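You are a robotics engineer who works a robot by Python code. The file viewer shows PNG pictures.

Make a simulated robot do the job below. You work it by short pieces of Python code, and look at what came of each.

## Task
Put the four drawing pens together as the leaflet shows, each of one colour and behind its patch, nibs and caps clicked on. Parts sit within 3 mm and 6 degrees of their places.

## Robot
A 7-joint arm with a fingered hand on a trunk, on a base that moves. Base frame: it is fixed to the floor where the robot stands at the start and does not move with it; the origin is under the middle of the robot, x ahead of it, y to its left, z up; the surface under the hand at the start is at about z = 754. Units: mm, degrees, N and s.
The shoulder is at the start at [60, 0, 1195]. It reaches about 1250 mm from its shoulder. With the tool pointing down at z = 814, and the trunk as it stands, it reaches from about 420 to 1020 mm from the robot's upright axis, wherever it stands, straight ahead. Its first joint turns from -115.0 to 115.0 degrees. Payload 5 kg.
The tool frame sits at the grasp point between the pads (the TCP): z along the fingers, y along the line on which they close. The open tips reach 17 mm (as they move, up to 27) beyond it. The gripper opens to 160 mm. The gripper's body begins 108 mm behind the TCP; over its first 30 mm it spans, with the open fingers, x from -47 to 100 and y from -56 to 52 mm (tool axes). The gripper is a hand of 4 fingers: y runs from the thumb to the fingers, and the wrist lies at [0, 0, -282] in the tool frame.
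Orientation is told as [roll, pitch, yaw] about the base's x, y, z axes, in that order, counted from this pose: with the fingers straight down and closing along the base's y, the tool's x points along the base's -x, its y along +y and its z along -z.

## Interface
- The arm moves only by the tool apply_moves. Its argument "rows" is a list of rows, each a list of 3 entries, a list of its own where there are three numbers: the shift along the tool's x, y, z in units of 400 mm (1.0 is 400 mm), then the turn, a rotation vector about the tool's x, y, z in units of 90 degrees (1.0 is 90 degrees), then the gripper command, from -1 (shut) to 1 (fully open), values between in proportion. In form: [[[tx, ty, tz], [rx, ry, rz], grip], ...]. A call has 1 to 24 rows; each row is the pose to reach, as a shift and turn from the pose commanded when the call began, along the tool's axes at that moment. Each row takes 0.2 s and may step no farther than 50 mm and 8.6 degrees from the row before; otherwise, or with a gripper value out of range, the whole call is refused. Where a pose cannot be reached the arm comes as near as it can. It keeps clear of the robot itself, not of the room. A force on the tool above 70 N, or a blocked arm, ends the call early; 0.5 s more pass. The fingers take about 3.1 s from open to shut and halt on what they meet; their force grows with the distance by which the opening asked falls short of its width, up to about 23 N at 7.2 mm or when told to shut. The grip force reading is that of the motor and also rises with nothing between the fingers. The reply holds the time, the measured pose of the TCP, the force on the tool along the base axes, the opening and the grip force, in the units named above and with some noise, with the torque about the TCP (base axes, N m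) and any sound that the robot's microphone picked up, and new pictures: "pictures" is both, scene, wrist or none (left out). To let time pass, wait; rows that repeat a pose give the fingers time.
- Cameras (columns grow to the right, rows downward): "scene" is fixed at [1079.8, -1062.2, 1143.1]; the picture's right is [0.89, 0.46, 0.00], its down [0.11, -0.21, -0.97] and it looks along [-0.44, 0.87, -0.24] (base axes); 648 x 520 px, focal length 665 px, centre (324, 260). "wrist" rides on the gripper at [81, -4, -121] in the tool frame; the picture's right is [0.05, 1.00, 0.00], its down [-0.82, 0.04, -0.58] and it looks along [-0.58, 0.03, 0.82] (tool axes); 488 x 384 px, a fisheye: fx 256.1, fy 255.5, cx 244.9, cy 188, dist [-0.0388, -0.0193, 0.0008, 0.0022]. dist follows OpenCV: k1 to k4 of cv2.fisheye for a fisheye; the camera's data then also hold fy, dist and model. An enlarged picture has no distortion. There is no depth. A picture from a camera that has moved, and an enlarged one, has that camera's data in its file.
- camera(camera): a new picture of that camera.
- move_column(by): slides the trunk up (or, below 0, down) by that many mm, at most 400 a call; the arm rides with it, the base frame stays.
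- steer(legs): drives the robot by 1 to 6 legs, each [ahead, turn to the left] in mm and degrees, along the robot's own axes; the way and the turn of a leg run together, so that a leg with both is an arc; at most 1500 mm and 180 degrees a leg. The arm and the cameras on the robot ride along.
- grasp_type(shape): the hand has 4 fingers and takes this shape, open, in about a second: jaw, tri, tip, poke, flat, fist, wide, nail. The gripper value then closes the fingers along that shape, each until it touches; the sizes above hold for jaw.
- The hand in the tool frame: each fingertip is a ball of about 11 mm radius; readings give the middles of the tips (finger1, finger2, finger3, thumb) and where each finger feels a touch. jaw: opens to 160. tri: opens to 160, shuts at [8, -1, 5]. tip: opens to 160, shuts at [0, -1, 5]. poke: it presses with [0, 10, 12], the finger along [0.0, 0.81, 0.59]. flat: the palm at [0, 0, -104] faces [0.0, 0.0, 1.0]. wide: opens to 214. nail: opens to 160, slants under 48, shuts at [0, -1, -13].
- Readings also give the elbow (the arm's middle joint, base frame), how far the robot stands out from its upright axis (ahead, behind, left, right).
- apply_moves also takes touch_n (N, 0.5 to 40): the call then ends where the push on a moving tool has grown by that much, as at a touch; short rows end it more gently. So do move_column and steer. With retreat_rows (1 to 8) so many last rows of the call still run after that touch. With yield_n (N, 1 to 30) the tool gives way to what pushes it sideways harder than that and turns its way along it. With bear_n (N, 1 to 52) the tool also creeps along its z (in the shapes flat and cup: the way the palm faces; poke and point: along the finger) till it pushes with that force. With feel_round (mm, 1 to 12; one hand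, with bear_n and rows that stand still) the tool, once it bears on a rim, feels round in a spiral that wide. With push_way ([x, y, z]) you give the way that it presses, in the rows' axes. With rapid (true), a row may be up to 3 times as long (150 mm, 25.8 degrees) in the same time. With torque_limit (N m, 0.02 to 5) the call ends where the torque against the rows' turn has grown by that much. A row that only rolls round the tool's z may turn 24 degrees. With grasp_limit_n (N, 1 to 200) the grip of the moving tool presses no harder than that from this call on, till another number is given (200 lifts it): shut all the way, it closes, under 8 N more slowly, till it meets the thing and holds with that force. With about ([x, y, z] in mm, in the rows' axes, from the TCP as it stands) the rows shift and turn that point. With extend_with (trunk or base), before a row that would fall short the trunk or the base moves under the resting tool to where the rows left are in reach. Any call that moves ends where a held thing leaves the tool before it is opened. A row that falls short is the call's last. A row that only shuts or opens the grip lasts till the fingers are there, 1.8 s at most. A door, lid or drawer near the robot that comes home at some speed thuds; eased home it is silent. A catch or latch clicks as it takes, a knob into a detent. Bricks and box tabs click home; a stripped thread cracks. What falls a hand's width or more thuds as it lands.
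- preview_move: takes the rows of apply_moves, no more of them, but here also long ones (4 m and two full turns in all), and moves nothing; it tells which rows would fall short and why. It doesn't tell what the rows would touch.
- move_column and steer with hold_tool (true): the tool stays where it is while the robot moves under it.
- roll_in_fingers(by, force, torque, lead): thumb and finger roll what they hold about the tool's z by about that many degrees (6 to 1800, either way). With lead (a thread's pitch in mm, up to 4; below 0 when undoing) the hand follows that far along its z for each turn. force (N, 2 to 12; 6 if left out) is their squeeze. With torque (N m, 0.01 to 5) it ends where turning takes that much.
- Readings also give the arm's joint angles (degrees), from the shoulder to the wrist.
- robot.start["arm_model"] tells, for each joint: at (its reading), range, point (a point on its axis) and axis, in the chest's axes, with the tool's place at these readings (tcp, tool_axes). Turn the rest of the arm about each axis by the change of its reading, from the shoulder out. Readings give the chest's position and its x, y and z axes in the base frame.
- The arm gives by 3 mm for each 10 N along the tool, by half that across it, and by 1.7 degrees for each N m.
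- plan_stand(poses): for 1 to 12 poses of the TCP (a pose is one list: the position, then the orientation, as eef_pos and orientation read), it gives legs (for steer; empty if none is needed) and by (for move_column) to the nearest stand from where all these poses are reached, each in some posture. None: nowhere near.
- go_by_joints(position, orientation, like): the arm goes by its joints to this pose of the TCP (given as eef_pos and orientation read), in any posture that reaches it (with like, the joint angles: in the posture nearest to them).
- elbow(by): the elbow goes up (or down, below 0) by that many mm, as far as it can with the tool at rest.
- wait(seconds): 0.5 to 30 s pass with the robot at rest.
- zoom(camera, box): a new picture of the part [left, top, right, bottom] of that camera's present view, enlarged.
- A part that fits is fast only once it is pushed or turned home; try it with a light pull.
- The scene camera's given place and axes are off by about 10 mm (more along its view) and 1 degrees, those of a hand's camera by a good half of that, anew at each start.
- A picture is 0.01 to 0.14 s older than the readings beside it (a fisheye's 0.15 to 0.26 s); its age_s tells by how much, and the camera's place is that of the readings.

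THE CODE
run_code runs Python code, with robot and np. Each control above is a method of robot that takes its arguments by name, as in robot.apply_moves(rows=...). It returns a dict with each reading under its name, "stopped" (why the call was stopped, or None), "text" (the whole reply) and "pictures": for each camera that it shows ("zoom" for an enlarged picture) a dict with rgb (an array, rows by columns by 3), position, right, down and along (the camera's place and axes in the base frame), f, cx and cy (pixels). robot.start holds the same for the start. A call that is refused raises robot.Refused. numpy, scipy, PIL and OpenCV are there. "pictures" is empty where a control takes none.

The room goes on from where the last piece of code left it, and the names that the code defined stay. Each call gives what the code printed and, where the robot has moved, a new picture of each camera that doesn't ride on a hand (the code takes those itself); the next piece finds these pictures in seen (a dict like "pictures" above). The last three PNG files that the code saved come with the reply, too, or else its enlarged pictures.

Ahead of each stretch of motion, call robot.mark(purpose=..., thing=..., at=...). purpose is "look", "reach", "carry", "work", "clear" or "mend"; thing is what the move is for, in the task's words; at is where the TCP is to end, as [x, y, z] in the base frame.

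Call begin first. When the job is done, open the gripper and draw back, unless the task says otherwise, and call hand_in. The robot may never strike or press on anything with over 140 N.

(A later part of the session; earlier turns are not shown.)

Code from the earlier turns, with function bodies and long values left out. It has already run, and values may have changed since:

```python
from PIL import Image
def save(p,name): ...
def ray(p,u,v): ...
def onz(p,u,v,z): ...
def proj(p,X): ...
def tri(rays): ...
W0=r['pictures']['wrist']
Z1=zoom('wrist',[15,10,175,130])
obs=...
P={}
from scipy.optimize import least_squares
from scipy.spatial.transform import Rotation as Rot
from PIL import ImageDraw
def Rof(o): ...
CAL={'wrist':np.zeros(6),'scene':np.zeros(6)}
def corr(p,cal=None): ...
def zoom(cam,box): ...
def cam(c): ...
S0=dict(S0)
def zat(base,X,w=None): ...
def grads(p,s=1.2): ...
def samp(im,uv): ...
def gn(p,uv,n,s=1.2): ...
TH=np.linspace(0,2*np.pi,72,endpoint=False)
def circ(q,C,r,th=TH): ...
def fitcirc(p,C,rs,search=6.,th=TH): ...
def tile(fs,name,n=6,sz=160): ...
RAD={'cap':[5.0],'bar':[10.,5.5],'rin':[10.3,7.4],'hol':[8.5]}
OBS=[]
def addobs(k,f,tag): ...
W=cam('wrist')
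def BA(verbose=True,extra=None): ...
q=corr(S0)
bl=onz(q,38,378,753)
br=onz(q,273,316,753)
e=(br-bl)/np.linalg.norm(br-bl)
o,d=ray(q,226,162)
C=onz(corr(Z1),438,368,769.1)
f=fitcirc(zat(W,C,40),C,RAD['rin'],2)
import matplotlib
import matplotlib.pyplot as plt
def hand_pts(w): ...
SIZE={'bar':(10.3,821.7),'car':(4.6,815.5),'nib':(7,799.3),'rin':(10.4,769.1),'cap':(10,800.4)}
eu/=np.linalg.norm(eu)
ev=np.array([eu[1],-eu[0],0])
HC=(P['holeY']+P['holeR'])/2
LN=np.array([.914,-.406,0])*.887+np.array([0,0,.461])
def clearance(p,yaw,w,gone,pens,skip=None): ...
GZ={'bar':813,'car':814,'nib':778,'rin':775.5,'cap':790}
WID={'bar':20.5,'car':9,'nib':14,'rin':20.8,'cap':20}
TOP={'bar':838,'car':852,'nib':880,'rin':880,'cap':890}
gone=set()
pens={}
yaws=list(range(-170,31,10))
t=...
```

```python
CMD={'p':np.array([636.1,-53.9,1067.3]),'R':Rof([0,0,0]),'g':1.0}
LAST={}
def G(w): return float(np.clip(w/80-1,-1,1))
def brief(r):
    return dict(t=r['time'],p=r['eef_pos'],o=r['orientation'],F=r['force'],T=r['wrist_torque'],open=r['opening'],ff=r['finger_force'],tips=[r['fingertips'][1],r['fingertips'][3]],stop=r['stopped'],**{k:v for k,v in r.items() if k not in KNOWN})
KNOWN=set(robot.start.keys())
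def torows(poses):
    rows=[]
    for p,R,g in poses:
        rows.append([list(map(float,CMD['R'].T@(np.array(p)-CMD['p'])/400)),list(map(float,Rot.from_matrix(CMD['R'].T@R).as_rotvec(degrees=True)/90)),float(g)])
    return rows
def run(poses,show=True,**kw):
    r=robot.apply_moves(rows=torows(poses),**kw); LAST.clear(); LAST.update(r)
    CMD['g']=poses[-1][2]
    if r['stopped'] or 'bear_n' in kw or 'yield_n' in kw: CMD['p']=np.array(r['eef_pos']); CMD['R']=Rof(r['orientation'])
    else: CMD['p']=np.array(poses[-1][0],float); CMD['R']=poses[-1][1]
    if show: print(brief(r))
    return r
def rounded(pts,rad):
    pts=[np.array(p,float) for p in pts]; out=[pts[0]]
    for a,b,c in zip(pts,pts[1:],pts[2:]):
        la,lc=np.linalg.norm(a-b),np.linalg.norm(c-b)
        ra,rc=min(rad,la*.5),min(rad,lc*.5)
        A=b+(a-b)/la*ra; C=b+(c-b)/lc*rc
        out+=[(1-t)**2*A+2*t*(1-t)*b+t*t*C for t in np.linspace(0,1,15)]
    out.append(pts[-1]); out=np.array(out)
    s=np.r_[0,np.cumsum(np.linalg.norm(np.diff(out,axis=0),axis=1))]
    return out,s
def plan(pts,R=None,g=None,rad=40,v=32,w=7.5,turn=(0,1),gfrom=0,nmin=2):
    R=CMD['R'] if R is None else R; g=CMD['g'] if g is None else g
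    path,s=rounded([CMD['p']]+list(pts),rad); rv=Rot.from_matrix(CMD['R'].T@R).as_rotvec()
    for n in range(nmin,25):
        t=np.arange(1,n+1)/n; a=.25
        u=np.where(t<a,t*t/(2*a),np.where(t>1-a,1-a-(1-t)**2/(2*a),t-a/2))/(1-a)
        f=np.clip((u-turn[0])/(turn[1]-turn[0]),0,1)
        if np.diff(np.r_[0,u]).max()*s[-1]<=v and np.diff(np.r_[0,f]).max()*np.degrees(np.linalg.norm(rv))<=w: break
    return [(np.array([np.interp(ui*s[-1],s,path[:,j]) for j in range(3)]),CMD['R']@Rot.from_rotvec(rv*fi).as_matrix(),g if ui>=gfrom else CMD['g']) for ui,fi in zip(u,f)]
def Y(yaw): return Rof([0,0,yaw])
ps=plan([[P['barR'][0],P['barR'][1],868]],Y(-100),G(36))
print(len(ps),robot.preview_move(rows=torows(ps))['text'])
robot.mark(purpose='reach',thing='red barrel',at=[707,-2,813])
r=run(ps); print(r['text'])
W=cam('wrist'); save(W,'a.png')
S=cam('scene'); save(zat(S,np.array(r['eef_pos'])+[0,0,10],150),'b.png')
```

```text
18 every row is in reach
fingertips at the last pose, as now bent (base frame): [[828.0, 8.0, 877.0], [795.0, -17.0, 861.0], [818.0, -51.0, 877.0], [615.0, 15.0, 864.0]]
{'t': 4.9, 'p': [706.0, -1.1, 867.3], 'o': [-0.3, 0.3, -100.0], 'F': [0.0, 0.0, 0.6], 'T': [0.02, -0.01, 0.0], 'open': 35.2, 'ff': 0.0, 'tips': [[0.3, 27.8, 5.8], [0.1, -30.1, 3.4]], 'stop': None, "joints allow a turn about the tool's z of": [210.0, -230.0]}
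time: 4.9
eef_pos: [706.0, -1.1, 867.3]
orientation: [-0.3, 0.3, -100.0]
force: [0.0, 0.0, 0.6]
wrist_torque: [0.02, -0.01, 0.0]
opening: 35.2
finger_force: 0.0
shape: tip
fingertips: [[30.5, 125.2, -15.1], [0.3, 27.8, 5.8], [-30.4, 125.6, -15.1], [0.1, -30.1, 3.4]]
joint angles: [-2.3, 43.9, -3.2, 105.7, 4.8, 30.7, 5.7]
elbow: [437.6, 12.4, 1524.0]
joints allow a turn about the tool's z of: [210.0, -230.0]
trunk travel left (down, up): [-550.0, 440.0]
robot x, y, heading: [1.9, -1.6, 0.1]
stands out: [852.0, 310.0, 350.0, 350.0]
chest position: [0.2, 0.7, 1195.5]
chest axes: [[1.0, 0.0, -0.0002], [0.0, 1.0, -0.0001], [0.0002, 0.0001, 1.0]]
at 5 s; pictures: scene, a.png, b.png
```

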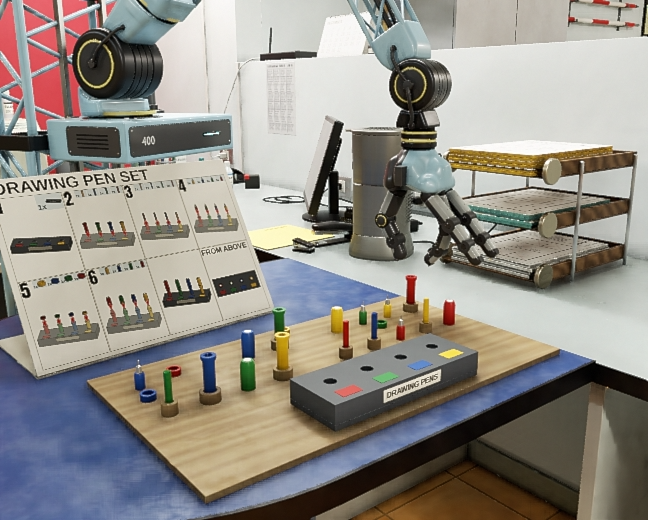

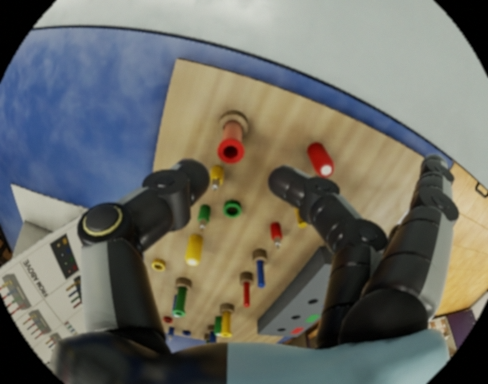

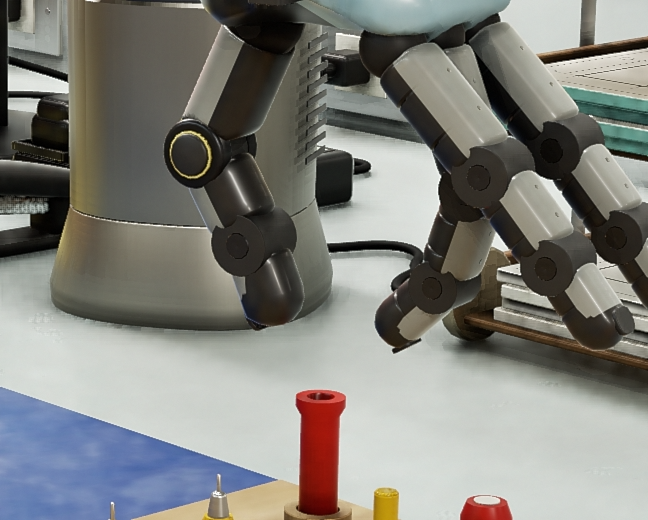

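```python
RAD={'cap':[5.0],'bar':[10.2,5.6],'rin':[10.35,7.2],'hol':[8.5]}
def survey(W,keys,tag,search=4,name='a.png',add=True):
    fw=[]
    for k in keys:
        d=np.linalg.norm(P[k]-W['position'])
        f=fitcirc(zat(W,P[k],64 if d<260 else 44),P[k],RAD[k[:3]],search); fw.append((k,f))
        if f: print(k,(f['C']-P[k]).round(2),f['r'].round(2),round(f['rms'],2),round(f['frac'],2),round(f['sc'],1))
    tile(fw,name); return dict(fw)
fw=survey(W,['barR','capR','ringG','ringY','capY','barG','holeR','holeG','holeB','barY'],'W1',5)
```

```text
barR [-4.32  0.16  0.  ] [10.07  6.09] 0.5 0.17 10.0
ringG [-4.87 -0.66  0.  ] [10.12  7.11] 0.68 0.33 6.4
ringY [-6.19  0.36  0.  ] [10.26  7.01] 0.25 0.99 5.2
capY [-4.43 -0.67  0.  ] [5.23] 0.72 0.39 6.3
barG [-5.82  2.78  0.  ] [9.88 5.51] 0.19 0.96 5.5
holeG [-6.54  3.3   0.  ] [7.82] 0.42 0.26 4.6
holeB [ 0.31 -9.83  0.  ] [8.76] 0.43 0.19 5.1
barY [-3.34  2.34  0.  ] [9.74 5.55] 0.52 0.36 4.7
at 5 s; pictures: a.png
```

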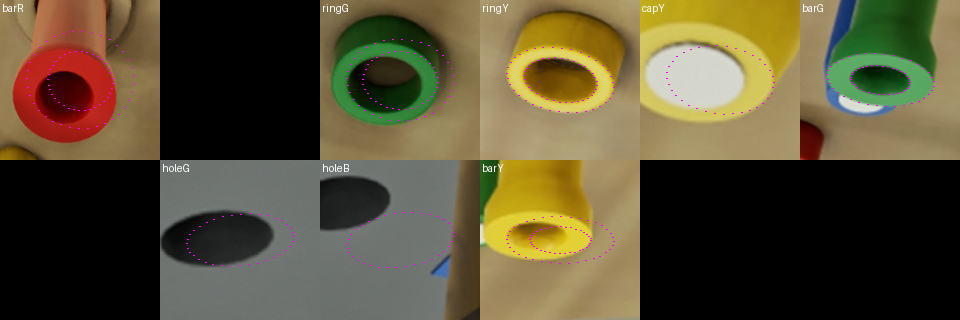

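```python
fw=survey(W,['barR','capR','ringG','ringY','capY','barG','holeR','holeG','holeB','barY'],'W1',11)
```

```text
barR [-7.73 -2.83  0.  ] [9.87 5.57] 0.24 0.94 10.0
capR [-9.64 -2.33  0.  ] [4.89] 0.24 1.0 7.4
ringG [-7.94 -1.38  0.  ] [10.19  7.04] 0.24 0.99 6.4
ringY [-6.19  0.36  0.  ] [10.25  7.01] 0.24 0.99 5.2
capY [-6.81  0.02  0.  ] [4.84] 0.24 1.0 6.3
barG [-5.82  2.79  0.  ] [9.87 5.51] 0.24 0.95 5.5
holeR [-9.48  5.08  0.  ] [8.18] 0.24 1.0 4.1
holeG [-9.95  4.15  0.  ] [8.21] 0.22 1.0 4.6
holeB [-10.35   2.97   0.  ] [8.22] 0.24 1.0 5.1
barY [-7.14  4.71  0.  ] [9.92 5.41] 0.24 0.94 4.7
at 5 s; pictures: a.png
```

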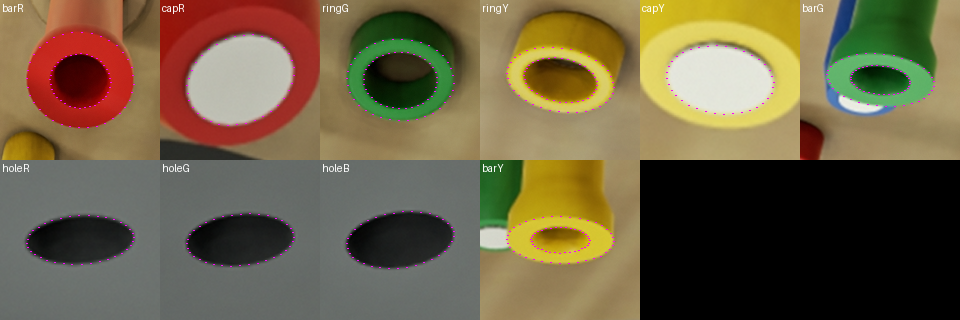

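```python
for k,f in fw.items(): addobs(k,f,'W1')
f=fitcirc(zat(W0,P['ringY'],40) if False else W0,P['ringY'],RAD['rin'],0) if False else None
x=BA()
def tipsw(r): return np.array(r['fingertips'])@Rof(r['orientation']).T+r['eef_pos']
def drawtips(p,r,name):
    q=corr(p); im=Image.fromarray(p['rgb']); d=ImageDraw.Draw(im)
    for T in tipsw(r):
        v=T-q['position']; v/=np.linalg.norm(v); a=np.cross(v,[0,0,1]); a/=np.linalg.norm(a); b=np.cross(v,a)
        for u in proj(q,T+11*(np.cos(TH)[:,None]*a+np.sin(TH)[:,None]*b)): d.point(tuple(u),fill=(0,255,255))
        u=proj(q,T)[0]; d.ellipse([u[0]-1,u[1]-1,u[0]+1,u[1]+1],fill=(0,255,255))
    im.save(name)
r1=dict(LAST)
Zs=zat(S,np.array(r1['eef_pos'])+[0,0,-10],108); drawtips(Zs,r1,'a.png')
Zw=zat(W,np.array(r1['eef_pos']),160); drawtips(Zw,r1,'b.png')
```

```text
cost 11.54864330425777 157
wrist [ 0.15  0.83 -0.09  0.82 -6.31 -4.94] [0.05 0.2  0.27 0.91 2.63 3.68]
scene [ -1.02  -0.09   0.44  -6.83   3.47 -14.77] [0.06 0.32 0.1  6.32 4.47 3.05]
['bar', 'cap', 'hol', 'rin'] [815.3 793.7 789.1 761.8] [4.5 4.5 4.5 4.6] [10.36  5.1   8.6  10.58]
barB [ 591.3 -448.5  815.3] [2.3 1.3 4.5]
barG [ 580.7 -256.4  815.3] [1.2 0.9 4.5]
barR [7.005e+02 2.000e-01 8.153e+02] [0.5 0.3 4.5]
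barY [ 639.2 -346.1  815.4] [1.7 0.9 4.5]
capB [ 556.8 -307.7  793.7] [1.5 1.1 4.5]
capG [ 615.3 -397.4  793.7] [2.  1.1 4.5]
capR [782.9 -38.2 793.7] [0.4 0.6 4.5]
capY [ 628.5 -153.8  793.7] [0.7 0.6 4.5]
holeB [ 790.6 -289.5  789.1] [1.4 0.9 4.5]
holeG [ 764.9 -344.5  789.1] [1.7 0.9 4.5]
holeR [ 739.2 -399.4  789.1] [2.  1.  4.5]
holeY [ 816.2 -234.6  789.1] [1.1 0.9 4.5]
ringB [ 517.  -481.8  761.8] [2.5 1.6 4.6]
ringG [ 685.5 -102.4  761.8] [0.4 0.4 4.6]
ringR [ 496.4 -406.1  761.8] [2.1 1.5 4.6]
ringY [ 555.6 -203.   761.8] [1.  1.  4.6]
at 5 s; pictures: a.png, b.png
```

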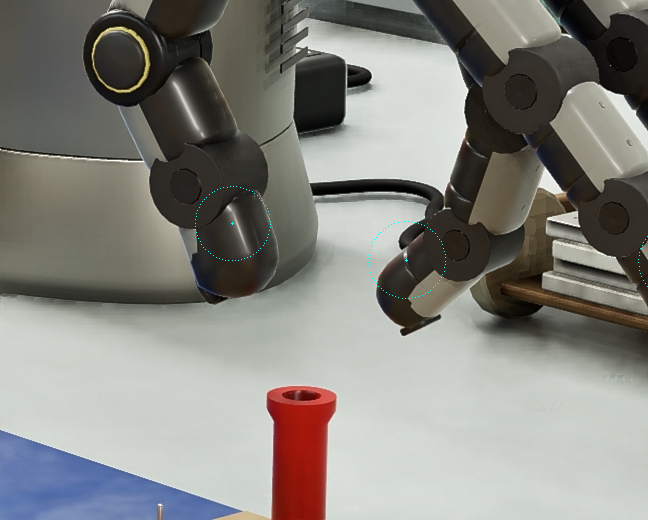

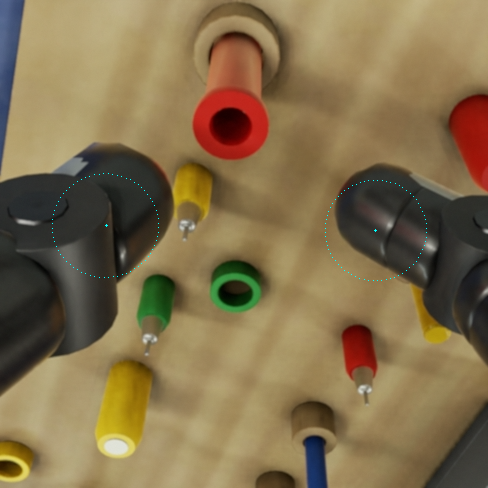

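```python
T=tipsw(r1)
TIPOBS=[(Zs,T[1],(412,294),1.),(Zs,T[3],(240,260),1.),(Zw,T[1],(386,213),1.),(Zw,T[3],(121,196),1.)]
def extra(cal):
    out=[]
    for p,X,uv,s in TIPOBS:
        q=corr(p,cal); sc=q['f']/((X-q['position'])@q['along']); out+=list((proj(q,X)[0]-uv)/sc/s)
    return out
np.set_printoptions(suppress=True,linewidth=160)
x=BA(extra=extra); print(np.round(extra(CAL),1))
drawtips(Zs,r1,'a.png'); drawtips(Zw,r1,'b.png')
```

```text
cost 22.141389090040654 165
wrist [  0.18   1.14  -0.51  -0.88  -0.58 -12.85] [0.05 0.18 0.25 0.8  0.51 0.9 ]
scene [ -1.02  -0.61   0.31   2.92  -5.82 -16.93] [0.06 0.29 0.09 5.81 1.38 2.91]
['bar', 'cap', 'hol', 'rin'] [825.3 803.7 799.1 771.8] [0.7 0.7 0.8 0.8] [10.35  5.1   8.59 10.57]
barB [ 594.7 -449.2  825.3] [2.2 1.2 0.7]
barG [ 582.3 -257.4  825.3] [1.2 0.8 0.7]
barR [699.6   0.1 825.3] [0.4 0.3 0.7]
barY [ 641.6 -346.4  825.3] [1.6 0.9 0.7]
capB [ 558.9 -308.8  803.7] [1.4 1.  0.7]
capG [ 618.1 -397.8  803.7] [1.9 1.  0.7]
capR [782.3 -37.6 803.7] [0.4 0.6 0.7]
capY [ 629.2 -154.4  803.7] [0.7 0.5 0.7]
holeB [ 792.2 -288.5  799.1] [1.3 0.9 0.8]
holeG [ 767.1 -343.6  799.1] [1.6 0.9 0.8]
holeR [ 742.  -398.7  799.1] [1.9 1.  0.8]
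holeY [ 817.4 -233.4  799.1] [1.1 0.9 0.8]
ringB [ 520.8 -483.1  771.8] [2.4 1.5 0.8]
ringG [ 685.6 -102.6  771.8] [0.4 0.4 0.8]
ringR [ 499.5 -407.7  771.8] [2.  1.4 0.8]
ringY [ 556.8 -204.2  771.8] [1.  0.9 0.8]
[-1.   0.  -1.4 -1.  -2.9 -1.5 -0.7  0.8]
at 5 s; pictures: a.png, b.png
```

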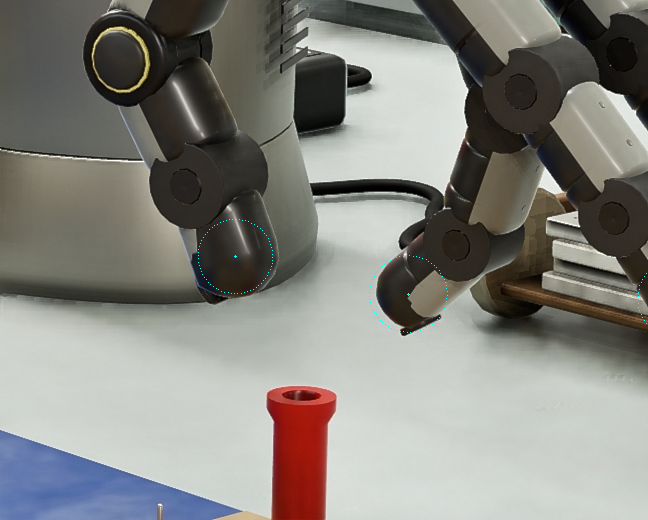

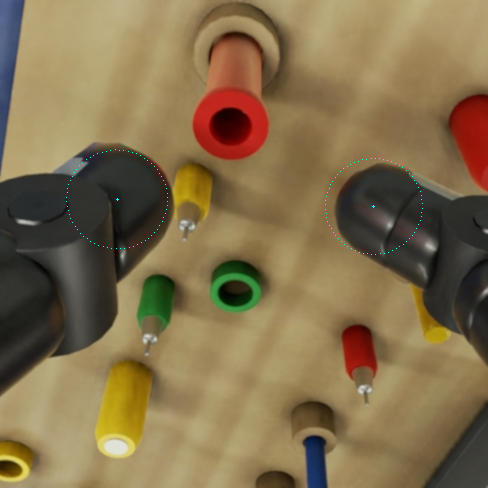

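```python
PIN=np.array([0.2,-1.1,4.7])
def err():
    return np.array(LAST['eef_pos'])-CMD['p'], Rof(LAST['orientation'])@CMD['R'].T
def aim(p,R):
    e,E=err(); return np.array(p)-e, E.T@R
def tcp_for(X,R,off=PIN): return np.array(X)-R@off
p,R=aim(tcp_for(P['barR']-[0,0,14],Y(-100)),Y(-100))
ps=plan([p+[0,0,25],p],R,v=14,rad=15); print(len(ps))
r=run(ps); print(err()[0],tcp_for(P['barR']-[0,0,14],Y(-100)))
W=cam('wrist'); S=cam('scene')
fw=survey(W,['barR','capR','ringG','ringY','capY','holeR','holeG','holeB'],'W2',4,'c.png')
r2=dict(r)
Zs2=zat(S,np.array(r['eef_pos'])+[0,0,-10],108); drawtips(Zs2,r,'a.png')
Zw2=zat(W,np.array(r['eef_pos']),160); drawtips(Zw2,r,'b.png')
```

```text
5
{'t': 6.4, 'p': [701.3, 0.6, 816.5], 'o': [-0.1, -0.2, -99.9], 'F': [-0.7, 0.9, -0.4], 'T': [-0.01, -0.03, 0.02], 'open': 35.2, 'ff': 0.0, 'tips': [[0.3, 27.8, 5.8], [0.1, -30.1, 3.4]], 'stop': None, "joints allow a turn about the tool's z of": [210.0, -230.0]}
[-0.04964542  1.847359   -0.22456331] [700.65152048  -0.33567922 816.02456331]
barR [-1.05 -2.29  0.  ] [10.6   5.99] 0.24 0.95 12.0
capR [ 1.41 -2.92  0.  ] [5.23] 0.15 0.4 8.2
ringG [-0.9  -3.51  0.  ] [10.74  7.42] 0.25 0.99 7.1
ringY [-3.12 -5.72  0.  ] [10.77  7.35] 0.24 0.62 5.7
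capY [-2.34 -5.77  0.  ] [5.19] 0.25 1.0 6.9
holeG [  1.71 -10.43   0.  ] [8.7] 0.02 1.0 4.2
holeB [ 3.1  -8.94  0.  ] [9.63] 0.21 0.25 4.8
at 6 s; pictures: scene, c.png, a.png, b.png
```

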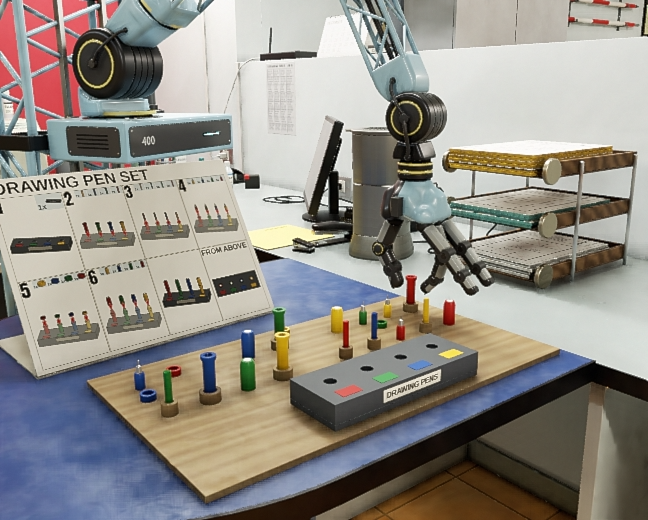

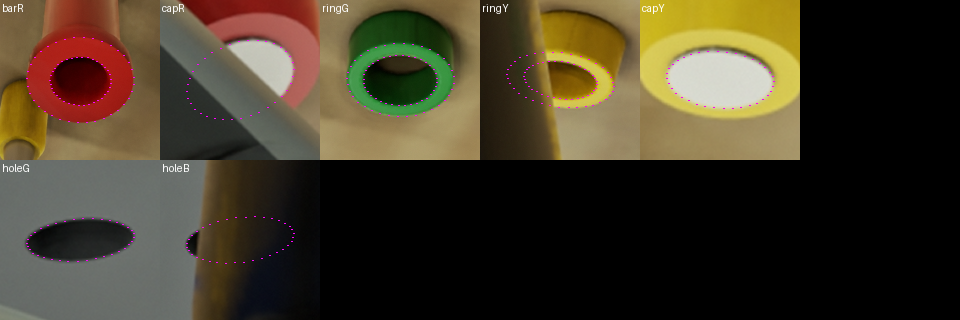

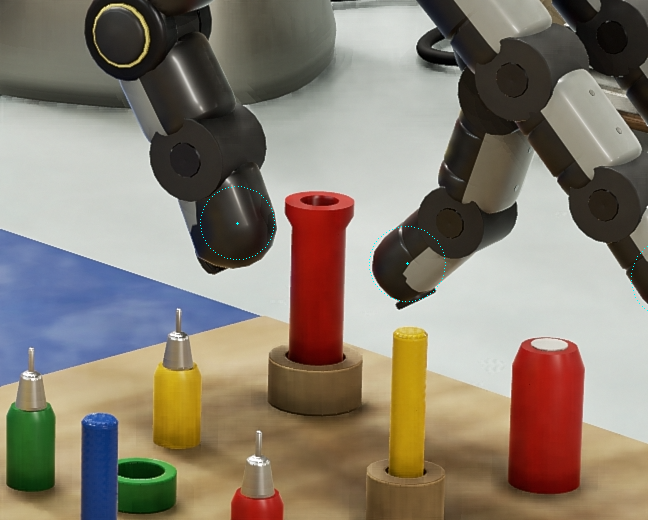

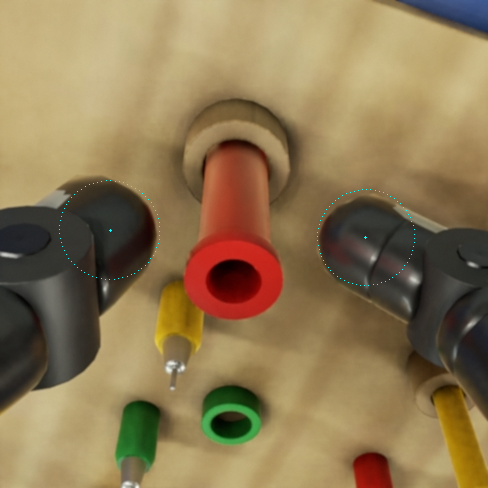

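```python
for rr,pp in((robot.start,W0),(r1,Zw),(r2,Zw2)):
    R=Rof(rr['orientation']); print((R.T@(pp['position']-rr['eef_pos'])).round(2),(R.T@pp['right']).round(4),(R.T@pp['along']).round(4),pp['f'],pp['cx'],pp['cy'],pp['age_s'])
for k in ['barR','ringG','capY','holeG']: addobs(k,fw[k],'W2')
x=BA(extra=extra)
```

```text
[  81.3    -3.89 -120.81] [0.0517 0.9987 0.0014] [-0.5779  0.0287  0.8156] 256.1 244.9 188.0 0.213
[  81.01   -2.62 -120.77] [ 0.0523  0.9986 -0.0003] [-0.5772  0.0305  0.816 ] 714.5 269.9 227.3 0.212
[  80.9    -4.76 -121.68] [ 0.0531  0.9986 -0.0006] [-0.577   0.0313  0.8162] 717.8 253.3 260.3 0.205
   holeG W2 [-0.42  0.  ] 0.05
cost 45.9648058806647 183
wrist [  0.25   1.07  -0.45  -0.64  -0.87 -10.03] [0.06 0.18 0.25 0.78 0.51 0.89]
scene [-1.01 -0.57  0.33  2.85 -5.74 -7.16] [0.06 0.29 0.09 5.75 1.36 2.68]
['bar', 'cap', 'hol', 'rin'] [826.  804.5 799.9 772.9] [0.7 0.7 0.8 0.8] [10.26  5.06  8.51 10.49]
barB [ 594.9 -445.9  825.9] [2.1 1.2 0.7]
barG [ 582.8 -255.6  826. ] [1.2 0.8 0.7]
barR [699.2  -0.5 826. ] [0.4 0.3 0.7]
barY [ 641.5 -343.9  826. ] [1.6 0.8 0.7]
capB [ 559.5 -306.6  804.5] [1.4 1.  0.7]
capG [ 618.2 -394.9  804.5] [1.9 1.  0.7]
capR [781.  -37.8 804.5] [0.4 0.6 0.7]
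capY [ 629.3 -153.5  804.5] [0.7 0.5 0.7]
holeB [ 790.8 -286.6  799.9] [1.3 0.9 0.8]
holeG [ 765.9 -341.2  799.9] [1.6 0.9 0.8]
holeR [ 740.9 -395.9  799.9] [1.9 1.  0.8]
holeY [ 815.7 -231.9  799.9] [1.1 0.9 0.8]
ringB [ 521.5 -479.4  772.9] [2.4 1.4 0.8]
ringG [ 685.3 -102.2  772.9] [0.4 0.4 0.8]
ringR [ 500.5 -404.6  772.9] [2.  1.4 0.8]
ringY [ 557.6 -203.   772.9] [1.  0.9 0.8]
at 6 s; pictures: none, as the robot has not moved
```

```python
print(W['position'],Zw2['position'],[fw[k]['p']['position'] for k in ['barR','ringG','capY','holeG']])
for i in range(3):
    rr=robot.camera(camera='wrist'); p=rr['pictures']['wrist']; print(rr.keys(),p['position'],p['right'],p['along'],p['age_s'])
for o in OBS:
    if o['tag']=='W1': print(o['p']['position'],o['p']['along'])
W=cam('wrist')
fw=survey(W,['barR','ringG','capY','holeG'],'W2',4,'c.png')
```

```text
[710.8  81.5 937.9] [710.8  81.5 937.9] [array([710.8,  81.5, 937.9]), array([710.8,  81.5, 937.9]), array([710.8,  81.5, 937.9]), array([710.8,  81.5, 937.9])]
dict_keys(['stopped', 'text', 'taken', 'pictures']) [710.8  81.5 937.9] [ 0.9929 -0.1194 -0.0013] [-0.0703 -0.5763 -0.8142] 0.205
dict_keys(['stopped', 'text', 'taken', 'pictures']) [710.8  81.5 937.9] [ 0.9929 -0.1194 -0.0013] [-0.0703 -0.5763 -0.8142] 0.205
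dict_keys(['stopped', 'text', 'taken', 'pictures']) [710.8  81.5 937.9] [ 0.9929 -0.1194 -0.0013] [-0.0703 -0.5763 -0.8142] 0.205
[718.   78.4 988.5] [-0.0737 -0.5688 -0.8192]
[718.   78.4 988.5] [-0.0737 -0.5688 -0.8192]
[718.   78.4 988.5] [-0.0737 -0.5688 -0.8192]
[718.   78.4 988.5] [-0.0737 -0.5688 -0.8192]
[718.   78.4 988.5] [-0.0737 -0.5688 -0.8192]
[718.   78.4 988.5] [-0.0737 -0.5688 -0.8192]
[718.   78.4 988.5] [-0.0737 -0.5688 -0.8192]
[718.   78.4 988.5] [-0.0737 -0.5688 -0.8192]
[718.   78.4 988.5] [-0.0737 -0.5688 -0.8192]
[718.   78.4 988.5] [-0.0737 -0.5688 -0.8192]
barR [-0.45 -0.56  0.  ] [10.31  5.83] 0.22 0.95 12.2
ringG [-0.28 -0.87  0.  ] [10.51  7.27] 0.26 0.99 7.2
capY [-0.76 -1.6   0.  ] [5.05] 0.23 1.0 7.0
holeG [ 0.79 -2.79  0.  ] [8.47] 0.22 1.0 4.3
at 6 s; pictures: c.png
```

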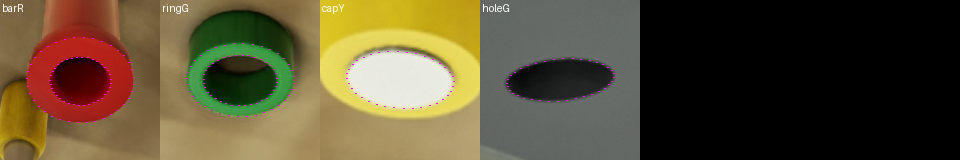

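```python
r=robot.wait(seconds=0.5); print(brief(r)); LAST.update(r); print(err()[0])
W=cam('wrist'); R=Rof(r['orientation']); print(W['position'],(R.T@(W['position']-r['eef_pos'])).round(2),(R.T@W['right']).round(4),(R.T@W['along']).round(4))
fw=survey(W,['barR','ringG','capY','holeG'],'W2',4,'c.png')
```

```text
{'t': 6.9, 'p': [701.5, 0.6, 816.7], 'o': [0.0, -0.2, -99.9], 'F': [0.1, 0.4, -0.2], 'T': [0.0, 0.0, 0.01], 'open': 35.2, 'ff': 0.0, 'tips': [[0.3, 27.8, 5.8], [0.1, -30.1, 3.4]], 'stop': None, 'mean force': [0.08, -0.34, 0.04]}
[ 0.15035458  1.847359   -0.02456331]
[711.   81.5 938. ] [  80.9    -4.55 -121.58] [0.0531 0.9986 0.0002] [-0.5767  0.0305  0.8163]
barR [-0.26 -0.48  0.  ] [10.31  5.82] 0.24 0.96 12.2
ringG [-0.17 -0.81  0.  ] [10.51  7.27] 0.26 0.99 7.2
capY [-0.62 -1.63  0.  ] [5.05] 0.25 1.0 7.0
holeG [ 0.95 -2.33  0.  ] [8.45] 0.22 1.0 4.3
at 7 s; pictures: scene, c.png
```

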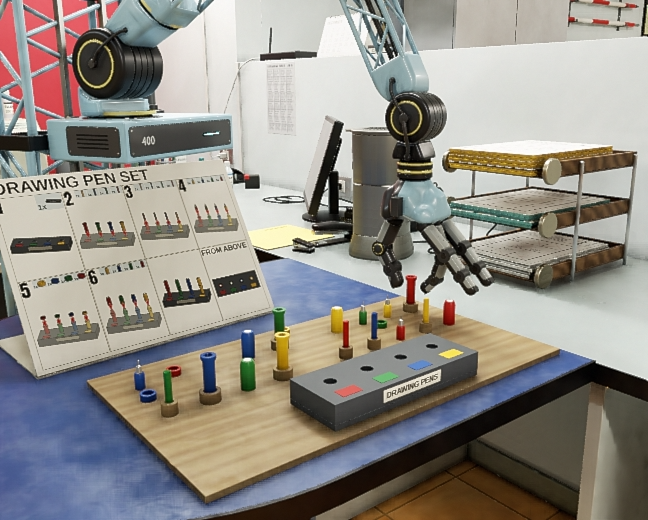

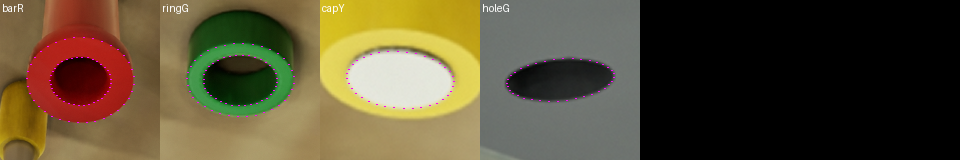

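```python
MP=np.array([81.,-4,-121]); _r=np.array([.0524,.9986,0]); _a=np.array([-.5772,.0303,.816]); _a-=_r*(_a@_r)/(_r@_r); _r/=np.linalg.norm(_r); _a/=np.linalg.norm(_a)
MR=np.stack([_r,np.cross(_a,_r),_a],1)
def axes(p):
    U,_,Vt=np.linalg.svd(np.stack([p['right'],p['down'],p['along']],1).astype(float)); return U@Vt
def toolof(p):
    R=axes(p)@MR.T; return np.array(p['position'])-R@MP,R
VE={}   # per view: error of the tool pose (deg, mm; base axes)
def corr(p,cal=None,ve=None):
    c=(cal or CAL)[p['cam']]; M=axes(p); pos=np.array(p['position'],float)
    if p['cam']=='wrist':
        e=ve if ve is not None else VE.get(vkey(p))
        if e is not None:
            t,_=toolof(p); E=Rot.from_rotvec(np.radians(e[:3])).as_matrix(); pos=t+e[3:]+E@(pos-t); M=E@M
    q=dict(p); q['position']=pos+M@c[3:6]; q['right'],q['down'],q['along']=(M@Rot.from_rotvec(np.radians(c[:3])).as_matrix()).T
    return q
def vkey(p): return tuple(np.round(p['position'],1))
def truetool(p,ve=None):
    t,R=toolof(p); e=ve if ve is not None else VE.get(vkey(p),np.zeros(6))
    return t+e[3:],Rot.from_rotvec(np.radians(e[:3])).as_matrix()@R
def slim(p): return {a:p[a] for a in('position','right','down','along','f','cx','cy','cam')}
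TF=np.array([.3,27.8,5.8]); TT=np.array([.1,-30.1,3.4])
# (picture, wrist view, tip in tool frame, pixel, sigma)
TIPOBS=[(slim(Zs),slim(Zw),TF,(412,294),1.),(slim(Zs),slim(Zw),TT,(240,260),1.),(slim(Zs2),slim(Zw2),TF,(407,268),1.),(slim(Zs2),slim(Zw2),TT,(238,231),1.),
        (slim(Zw),slim(Zw),TF,(380,208),.7),(slim(Zw),slim(Zw),TT,(118,199),.7)]
def BA(verbose=True):
    ks=sorted({o['k'] for o in OBS}); types=sorted({k[:3] for k in ks})
    vs=sorted({vkey(o['p']) for o in OBS if o['p']['cam']=='wrist'})
    RT={'cap':5.,'bar':10.25,'rin':10.4,'hol':8.5}
    x0=np.concatenate([CAL['wrist'],CAL['scene'],np.concatenate([P[k] for k in ks]),[np.mean([P[k][2] for k in ks if k[:3]==t]) for t in types],[RT.get(t,8) for t in types]]+[VE.get(v,np.zeros(6)) for v in vs])
    n=12+3*len(ks); m=len(types)
    def res(x,show=False):
        X={k:x[12+3*i:15+3*i] for i,k in enumerate(ks)}; out=[]; cal={'wrist':x[:6],'scene':x[6:12]}
        ve=dict(zip(vs,x[n+2*m:].reshape(-1,6))); cache={}
        def cq(p):
            key=vkey(p)
            if key not in cache: cache[key]=corr(p,cal,ve.get(key,np.zeros(6)))
            q=dict(cache[key]); q.update(f=p['f'],cx=p['cx'],cy=p['cy']); return q
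        for o in OBS:
            q=cq(o['p']); d=(X[o['k']]-q['position'])@q['along']; sc=q['f']/d
            e=(proj(q,X[o['k']])[0]-o['uv'])/sc
            s=.06+.3/sc
            er=o['rpx']/sc-x[n+m+types.index(o['k'][:3])]
            out+=list(e/s)+[er/(s*(3 if o['k'][:3]=='rin' else .7))]
            if show and (abs(e).max()>.3): print('  ',o['k'],o['tag'],e.round(2),round(er,2))
        out+=[(X[k][2]-x[n+types.index(k[:3])])/.1 for k in ks]
        out+=list(x[:3]/.6)+list(x[3:6]/[4,4,8])+list(x[6:9]/1.)+list(x[9:12]/[8,8,14])
        out+=list((x[n+2*m:].reshape(-1,6)/[.1,.1,.1,1,1,1]).ravel())
        H=[X['hole'+c] for c in 'RGBY']; out+=list((H[0]-2*H[1]+H[2])/.05)+list((H[1]-2*H[2]+H[3])/.05)
        for p,w,T,uv,s in TIPOBS:
            t,R=truetool(w,ve.get(vkey(w),np.zeros(6))); Xw=t+R@T; q=cq(p); sc=q['f']/((Xw-q['position'])@q['along']); e=(proj(q,Xw)[0]-uv)/sc; out+=list(e/s)
            if show: print('   tip',p['cam'],e.round(1))
        return np.array(out)
    s=least_squares(res,x0,loss='soft_l1',f_scale=2); x=s.x
    sd=np.sqrt(np.diag(np.linalg.inv(s.jac.T@s.jac)))
    CAL['wrist']=x[:6].copy();CAL['scene']=x[6:12].copy()
    for i,k in enumerate(ks): P[k]=x[12+3*i:15+3*i].copy()
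    for v,e in zip(vs,x[n+2*m:].reshape(-1,6)): VE[v]=e.copy()
    if verbose:
        res(x,True); print('cost',s.cost,len(s.fun)); print('wrist',x[:6].round(2),sd[:6].round(2)); print('scene',x[6:12].round(2),sd[6:12].round(2))
        print(types,x[n:n+m].round(1),sd[n:n+m].round(1),x[n+m:n+2*m].round(2))
        for v in vs: print(np.array(v),VE[v].round(2))
        print({k:P[k].round(1).tolist() for k in ks})
    return x
for k in ['barR','ringG','capY','holeG']: addobs(k,fw[k],'W3')
x=BA()
t,R=truetool(W); print('tool',t.round(2),'barrel top in tool frame',(R.T@(P['barR']-t)).round(2))
```

```text
tip scene [ 0.4 -0.3]
   tip scene [-0.8 -1.3]
   tip scene [0.  0.9]
   tip scene [-0.9 -0.3]
   tip wrist [-0.1 -0.6]
   tip wrist [0.4 0.1]
cost 21.385651566391445 205
wrist [  0.17   0.89  -0.22   0.27  -0.6  -10.07] [0.07 0.18 0.25 0.66 0.48 0.98]
scene [-0.99 -0.32  0.41 -1.23 -6.9  -3.47] [0.06 0.29 0.09 5.81 1.29 5.11]
['bar', 'cap', 'hol', 'rin'] [827.4 806.  801.4 774.5] [0.8 0.9 0.9 1. ] [10.22  5.04  8.48 10.45]
[ 554.8  -58.  1188.1] [-0.01  0.02  0.02 -0.12  0.43 -0.4 ]
[710.8  81.5 937.9] [ 0.01  0.02 -0.06  0.34 -0.21 -0.68]
[711.   81.5 938. ] [ 0.01 -0.03 -0.07  0.19 -0.21 -0.59]
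[718.   78.4 988.5] [-0.04 -0.03  0.14 -0.39 -0.    2.26]
{'barB': [593.7, -443.9, 827.3], 'barG': [582.5, -254.1, 827.4], 'barR': [699.7, -0.3, 827.4], 'barY': [640.6, -342.5, 827.4], 'capB': [559.0, -304.8, 806.0], 'capG': [617.1, -393.2, 806.0], 'capR': [781.2, -37.9, 806.0], 'capY': [629.3, -152.6, 806.0], 'holeB': [789.8, -286.1, 801.4], 'holeG': [764.7, -340.4, 801.4], 'holeR': [739.6, -394.8, 801.4], 'holeY': [814.9, -231.7, 801.4], 'ringB': [520.4, -477.0, 774.5], 'ringG': [685.3, -101.6, 774.5], 'ringR': [499.8, -402.2, 774.5], 'ringY': [557.5, -201.5, 774.5]}
tool [701.17   0.46 816.65] barrel top in tool frame [ -1.07  -1.3  -10.72]
at 7 s; pictures: none, as the robot has not moved
```

```python
p=CMD['p']+CMD['R']@np.array([-1.2,-.2,0])
r=run([(p,CMD['R'],G(36)),(p,CMD['R'],-1),(p,CMD['R'],-1)],grasp_limit_n=12); print(r['text'])
W=cam('wrist'); S=cam('scene')
Zs3=zat(S,np.array(r['eef_pos'])+[0,0,-10],108); drawtips(Zs3,r,'a.png')
Zw3=zat(W,np.array(r['eef_pos']),110); drawtips(Zw3,r,'b.png')
```

```text
{'t': 8.9, 'p': [700.1, -0.8, 816.2], 'o': [0.0, -0.2, -99.9], 'F': [-0.1, 0.2, -0.1], 'T': [0.01, 0.0, 0.01], 'open': 12.8, 'ff': 12.0, 'tips': [[0.0, 16.1, 5.9], [0.2, -16.7, 3.7]], 'stop': None, 'mean force': [-0.3, -0.11, -0.03], 'touch': [None, [1.4, 8.9, 5.6], None, [-0.8, -7.7, 3.9]], "joints allow a turn about the tool's z of": [210.0, -230.0]}
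time: 8.9
eef_pos: [700.1, -0.8, 816.2]
orientation: [0.0, -0.2, -99.9]
force: [-0.1, 0.2, -0.1]
mean force: [-0.3, -0.11, -0.03]
wrist_torque: [0.01, 0.0, 0.01]
opening: 12.8
finger_force: 12.0
shape: tip
fingertips: [[29.8, 107.7, -2.9], [0.0, 16.1, 5.9], [-30.1, 107.8, -2.6], [0.2, -16.7, 3.7]]
touch: [-, [1.4, 8.9, 5.6], -, [-0.8, -7.7, 3.9]]
joint angles: [-2.5, 48.4, -3.1, 106.0, 4.9, 25.7, 5.9]
elbow: [459.8, 18.3, 1492.0]
joints allow a turn about the tool's z of: [210.0, -230.0]
trunk travel left (down, up): [-550.0, 440.0]
robot x, y, heading: [1.9, -1.6, 0.1]
stands out: [828.0, 310.0, 350.0, 350.0]
chest position: [0.1, 0.7, 1195.5]
chest axes: [[1.0, 0.0, -0.0001], [0.0, 1.0, -0.0001], [0.0001, 0.0001, 1.0]]
at 9 s; pictures: scene, a.png, b.png
```

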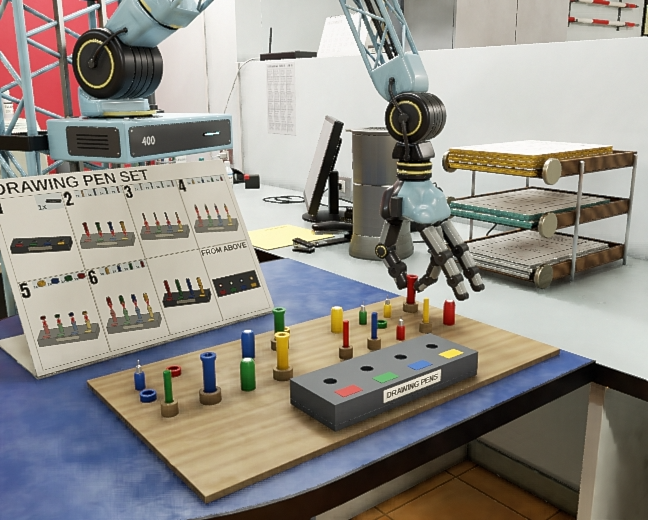

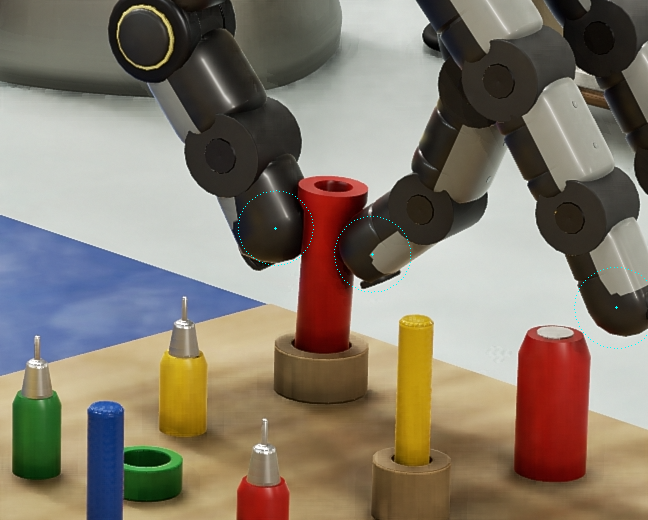

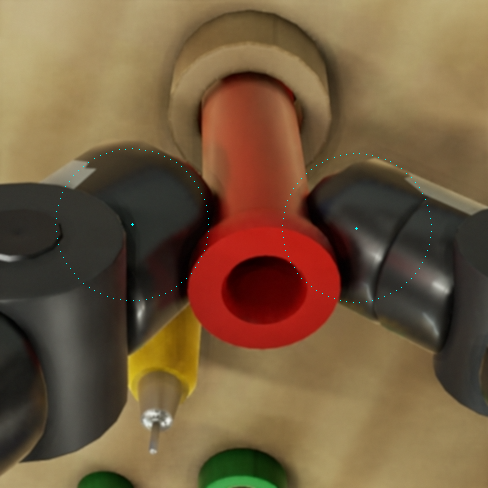

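```python
def law(n,a=.25,b=.4):
    t=np.linspace(0,1,2001); v=np.minimum(1,np.minimum(np.sin(np.clip(t/a,0,1)*np.pi/2),np.sin(np.clip((1-t)/b,0,1)*np.pi/2)**2))
    u=np.cumsum(v); u=(u-u[0])/(u[-1]-u[0]); return np.interp(np.arange(1,n+1)/n,t,u)
def plan(pts,R=None,g=None,rad=40,v=42,w=8.2,turn=(0,1),gfrom=0,nmin=2,a=.3,b=.4):
    R=CMD['R'] if R is None else R; g=CMD['g'] if g is None else g
    path,s=rounded([CMD['p']]+list(pts),rad); rv=Rot.from_matrix(CMD['R'].T@R).as_rotvec()
    for n in range(nmin,25):
        u=law(n,a,b); f=np.clip((u-turn[0])/(turn[1]-turn[0]),0,1)
        if np.diff(np.r_[0,u]).max()*s[-1]<=v and np.diff(np.r_[0,f]).max()*np.degrees(np.linalg.norm(rv))<=w: break
    return [(np.array([np.interp(ui*s[-1],s,path[:,j]) for j in range(3)]),CMD['R']@Rot.from_rotvec(rv*fi).as_matrix(),g if ui>=gfrom else CMD['g']) for ui,fi in zip(u,f)]
ZB=764.5
tgt=tcp_for(P['holeR']+[0,0,13],Y(-100),np.array([0,0,52.]))
robot.mark(purpose='carry',thing='red barrel',at=list(map(float,tgt-[0,0,35])))
c=CMD['p']
ps=plan([[c[0],c[1],908],[tgt[0],tgt[1],908],tgt],Y(-100),rad=40); print(len(ps)); print(np.array([p[0] for p in ps]).round(1))
r=run(ps)
W=cam('wrist'); S=cam('scene')
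Zs=zat(S,P['holeR']+[0,0,35],108); save(Zs,'a.png')
Zw=zat(W,P['holeR']+[0,0,35],120); save(Zw,'b.png'); save(W,'c.png')
print(toolof(W)[0],CMD['p'])
```

```text
18
[[ 700.9   -2.4  822.6]
 [ 700.9   -2.4  839.6]
 [ 700.9   -2.4  866.4]
 [ 701.9  -12.5  898.1]
 [ 705.5  -48.7  908. ]
 [ 709.5  -88.8  908. ]
 [ 713.4 -129.   908. ]
 [ 717.4 -169.1  908. ]
 [ 721.3 -209.2  908. ]
 [ 725.3 -249.4  908. ]
 [ 729.2 -289.5  908. ]
 [ 733.1 -328.5  908. ]
 [ 736.5 -363.3  907.7]
 [ 739.  -389.3  899.8]
 [ 739.6 -394.8  882.2]
 [ 739.6 -394.8  871.3]
 [ 739.6 -394.8  867. ]
 [ 739.6 -394.8  866.4]]
{'t': 12.8, 'p': [741.0, -394.0, 864.5], 'o': [0.0, -0.2, -99.9], 'F': [-0.2, 0.1, 0.9], 'T': [0.01, 0.0, -0.01], 'open': 12.6, 'ff': 12.2, 'tips': [[0.0, 16.1, 5.9], [0.2, -16.7, 3.7]], 'stop': None, 'touch': [None, [0.7, 9.0, 5.5], None, [-1.4, -6.8, 4.3]], "joints allow a turn about the tool's z of": [230.0, -190.0]}
[ 738.7127958  -394.94506506  864.8675637 ] [ 739.58001881 -394.81838267  866.37449235]
at 13 s; pictures: scene, a.png, b.png, c.png
```

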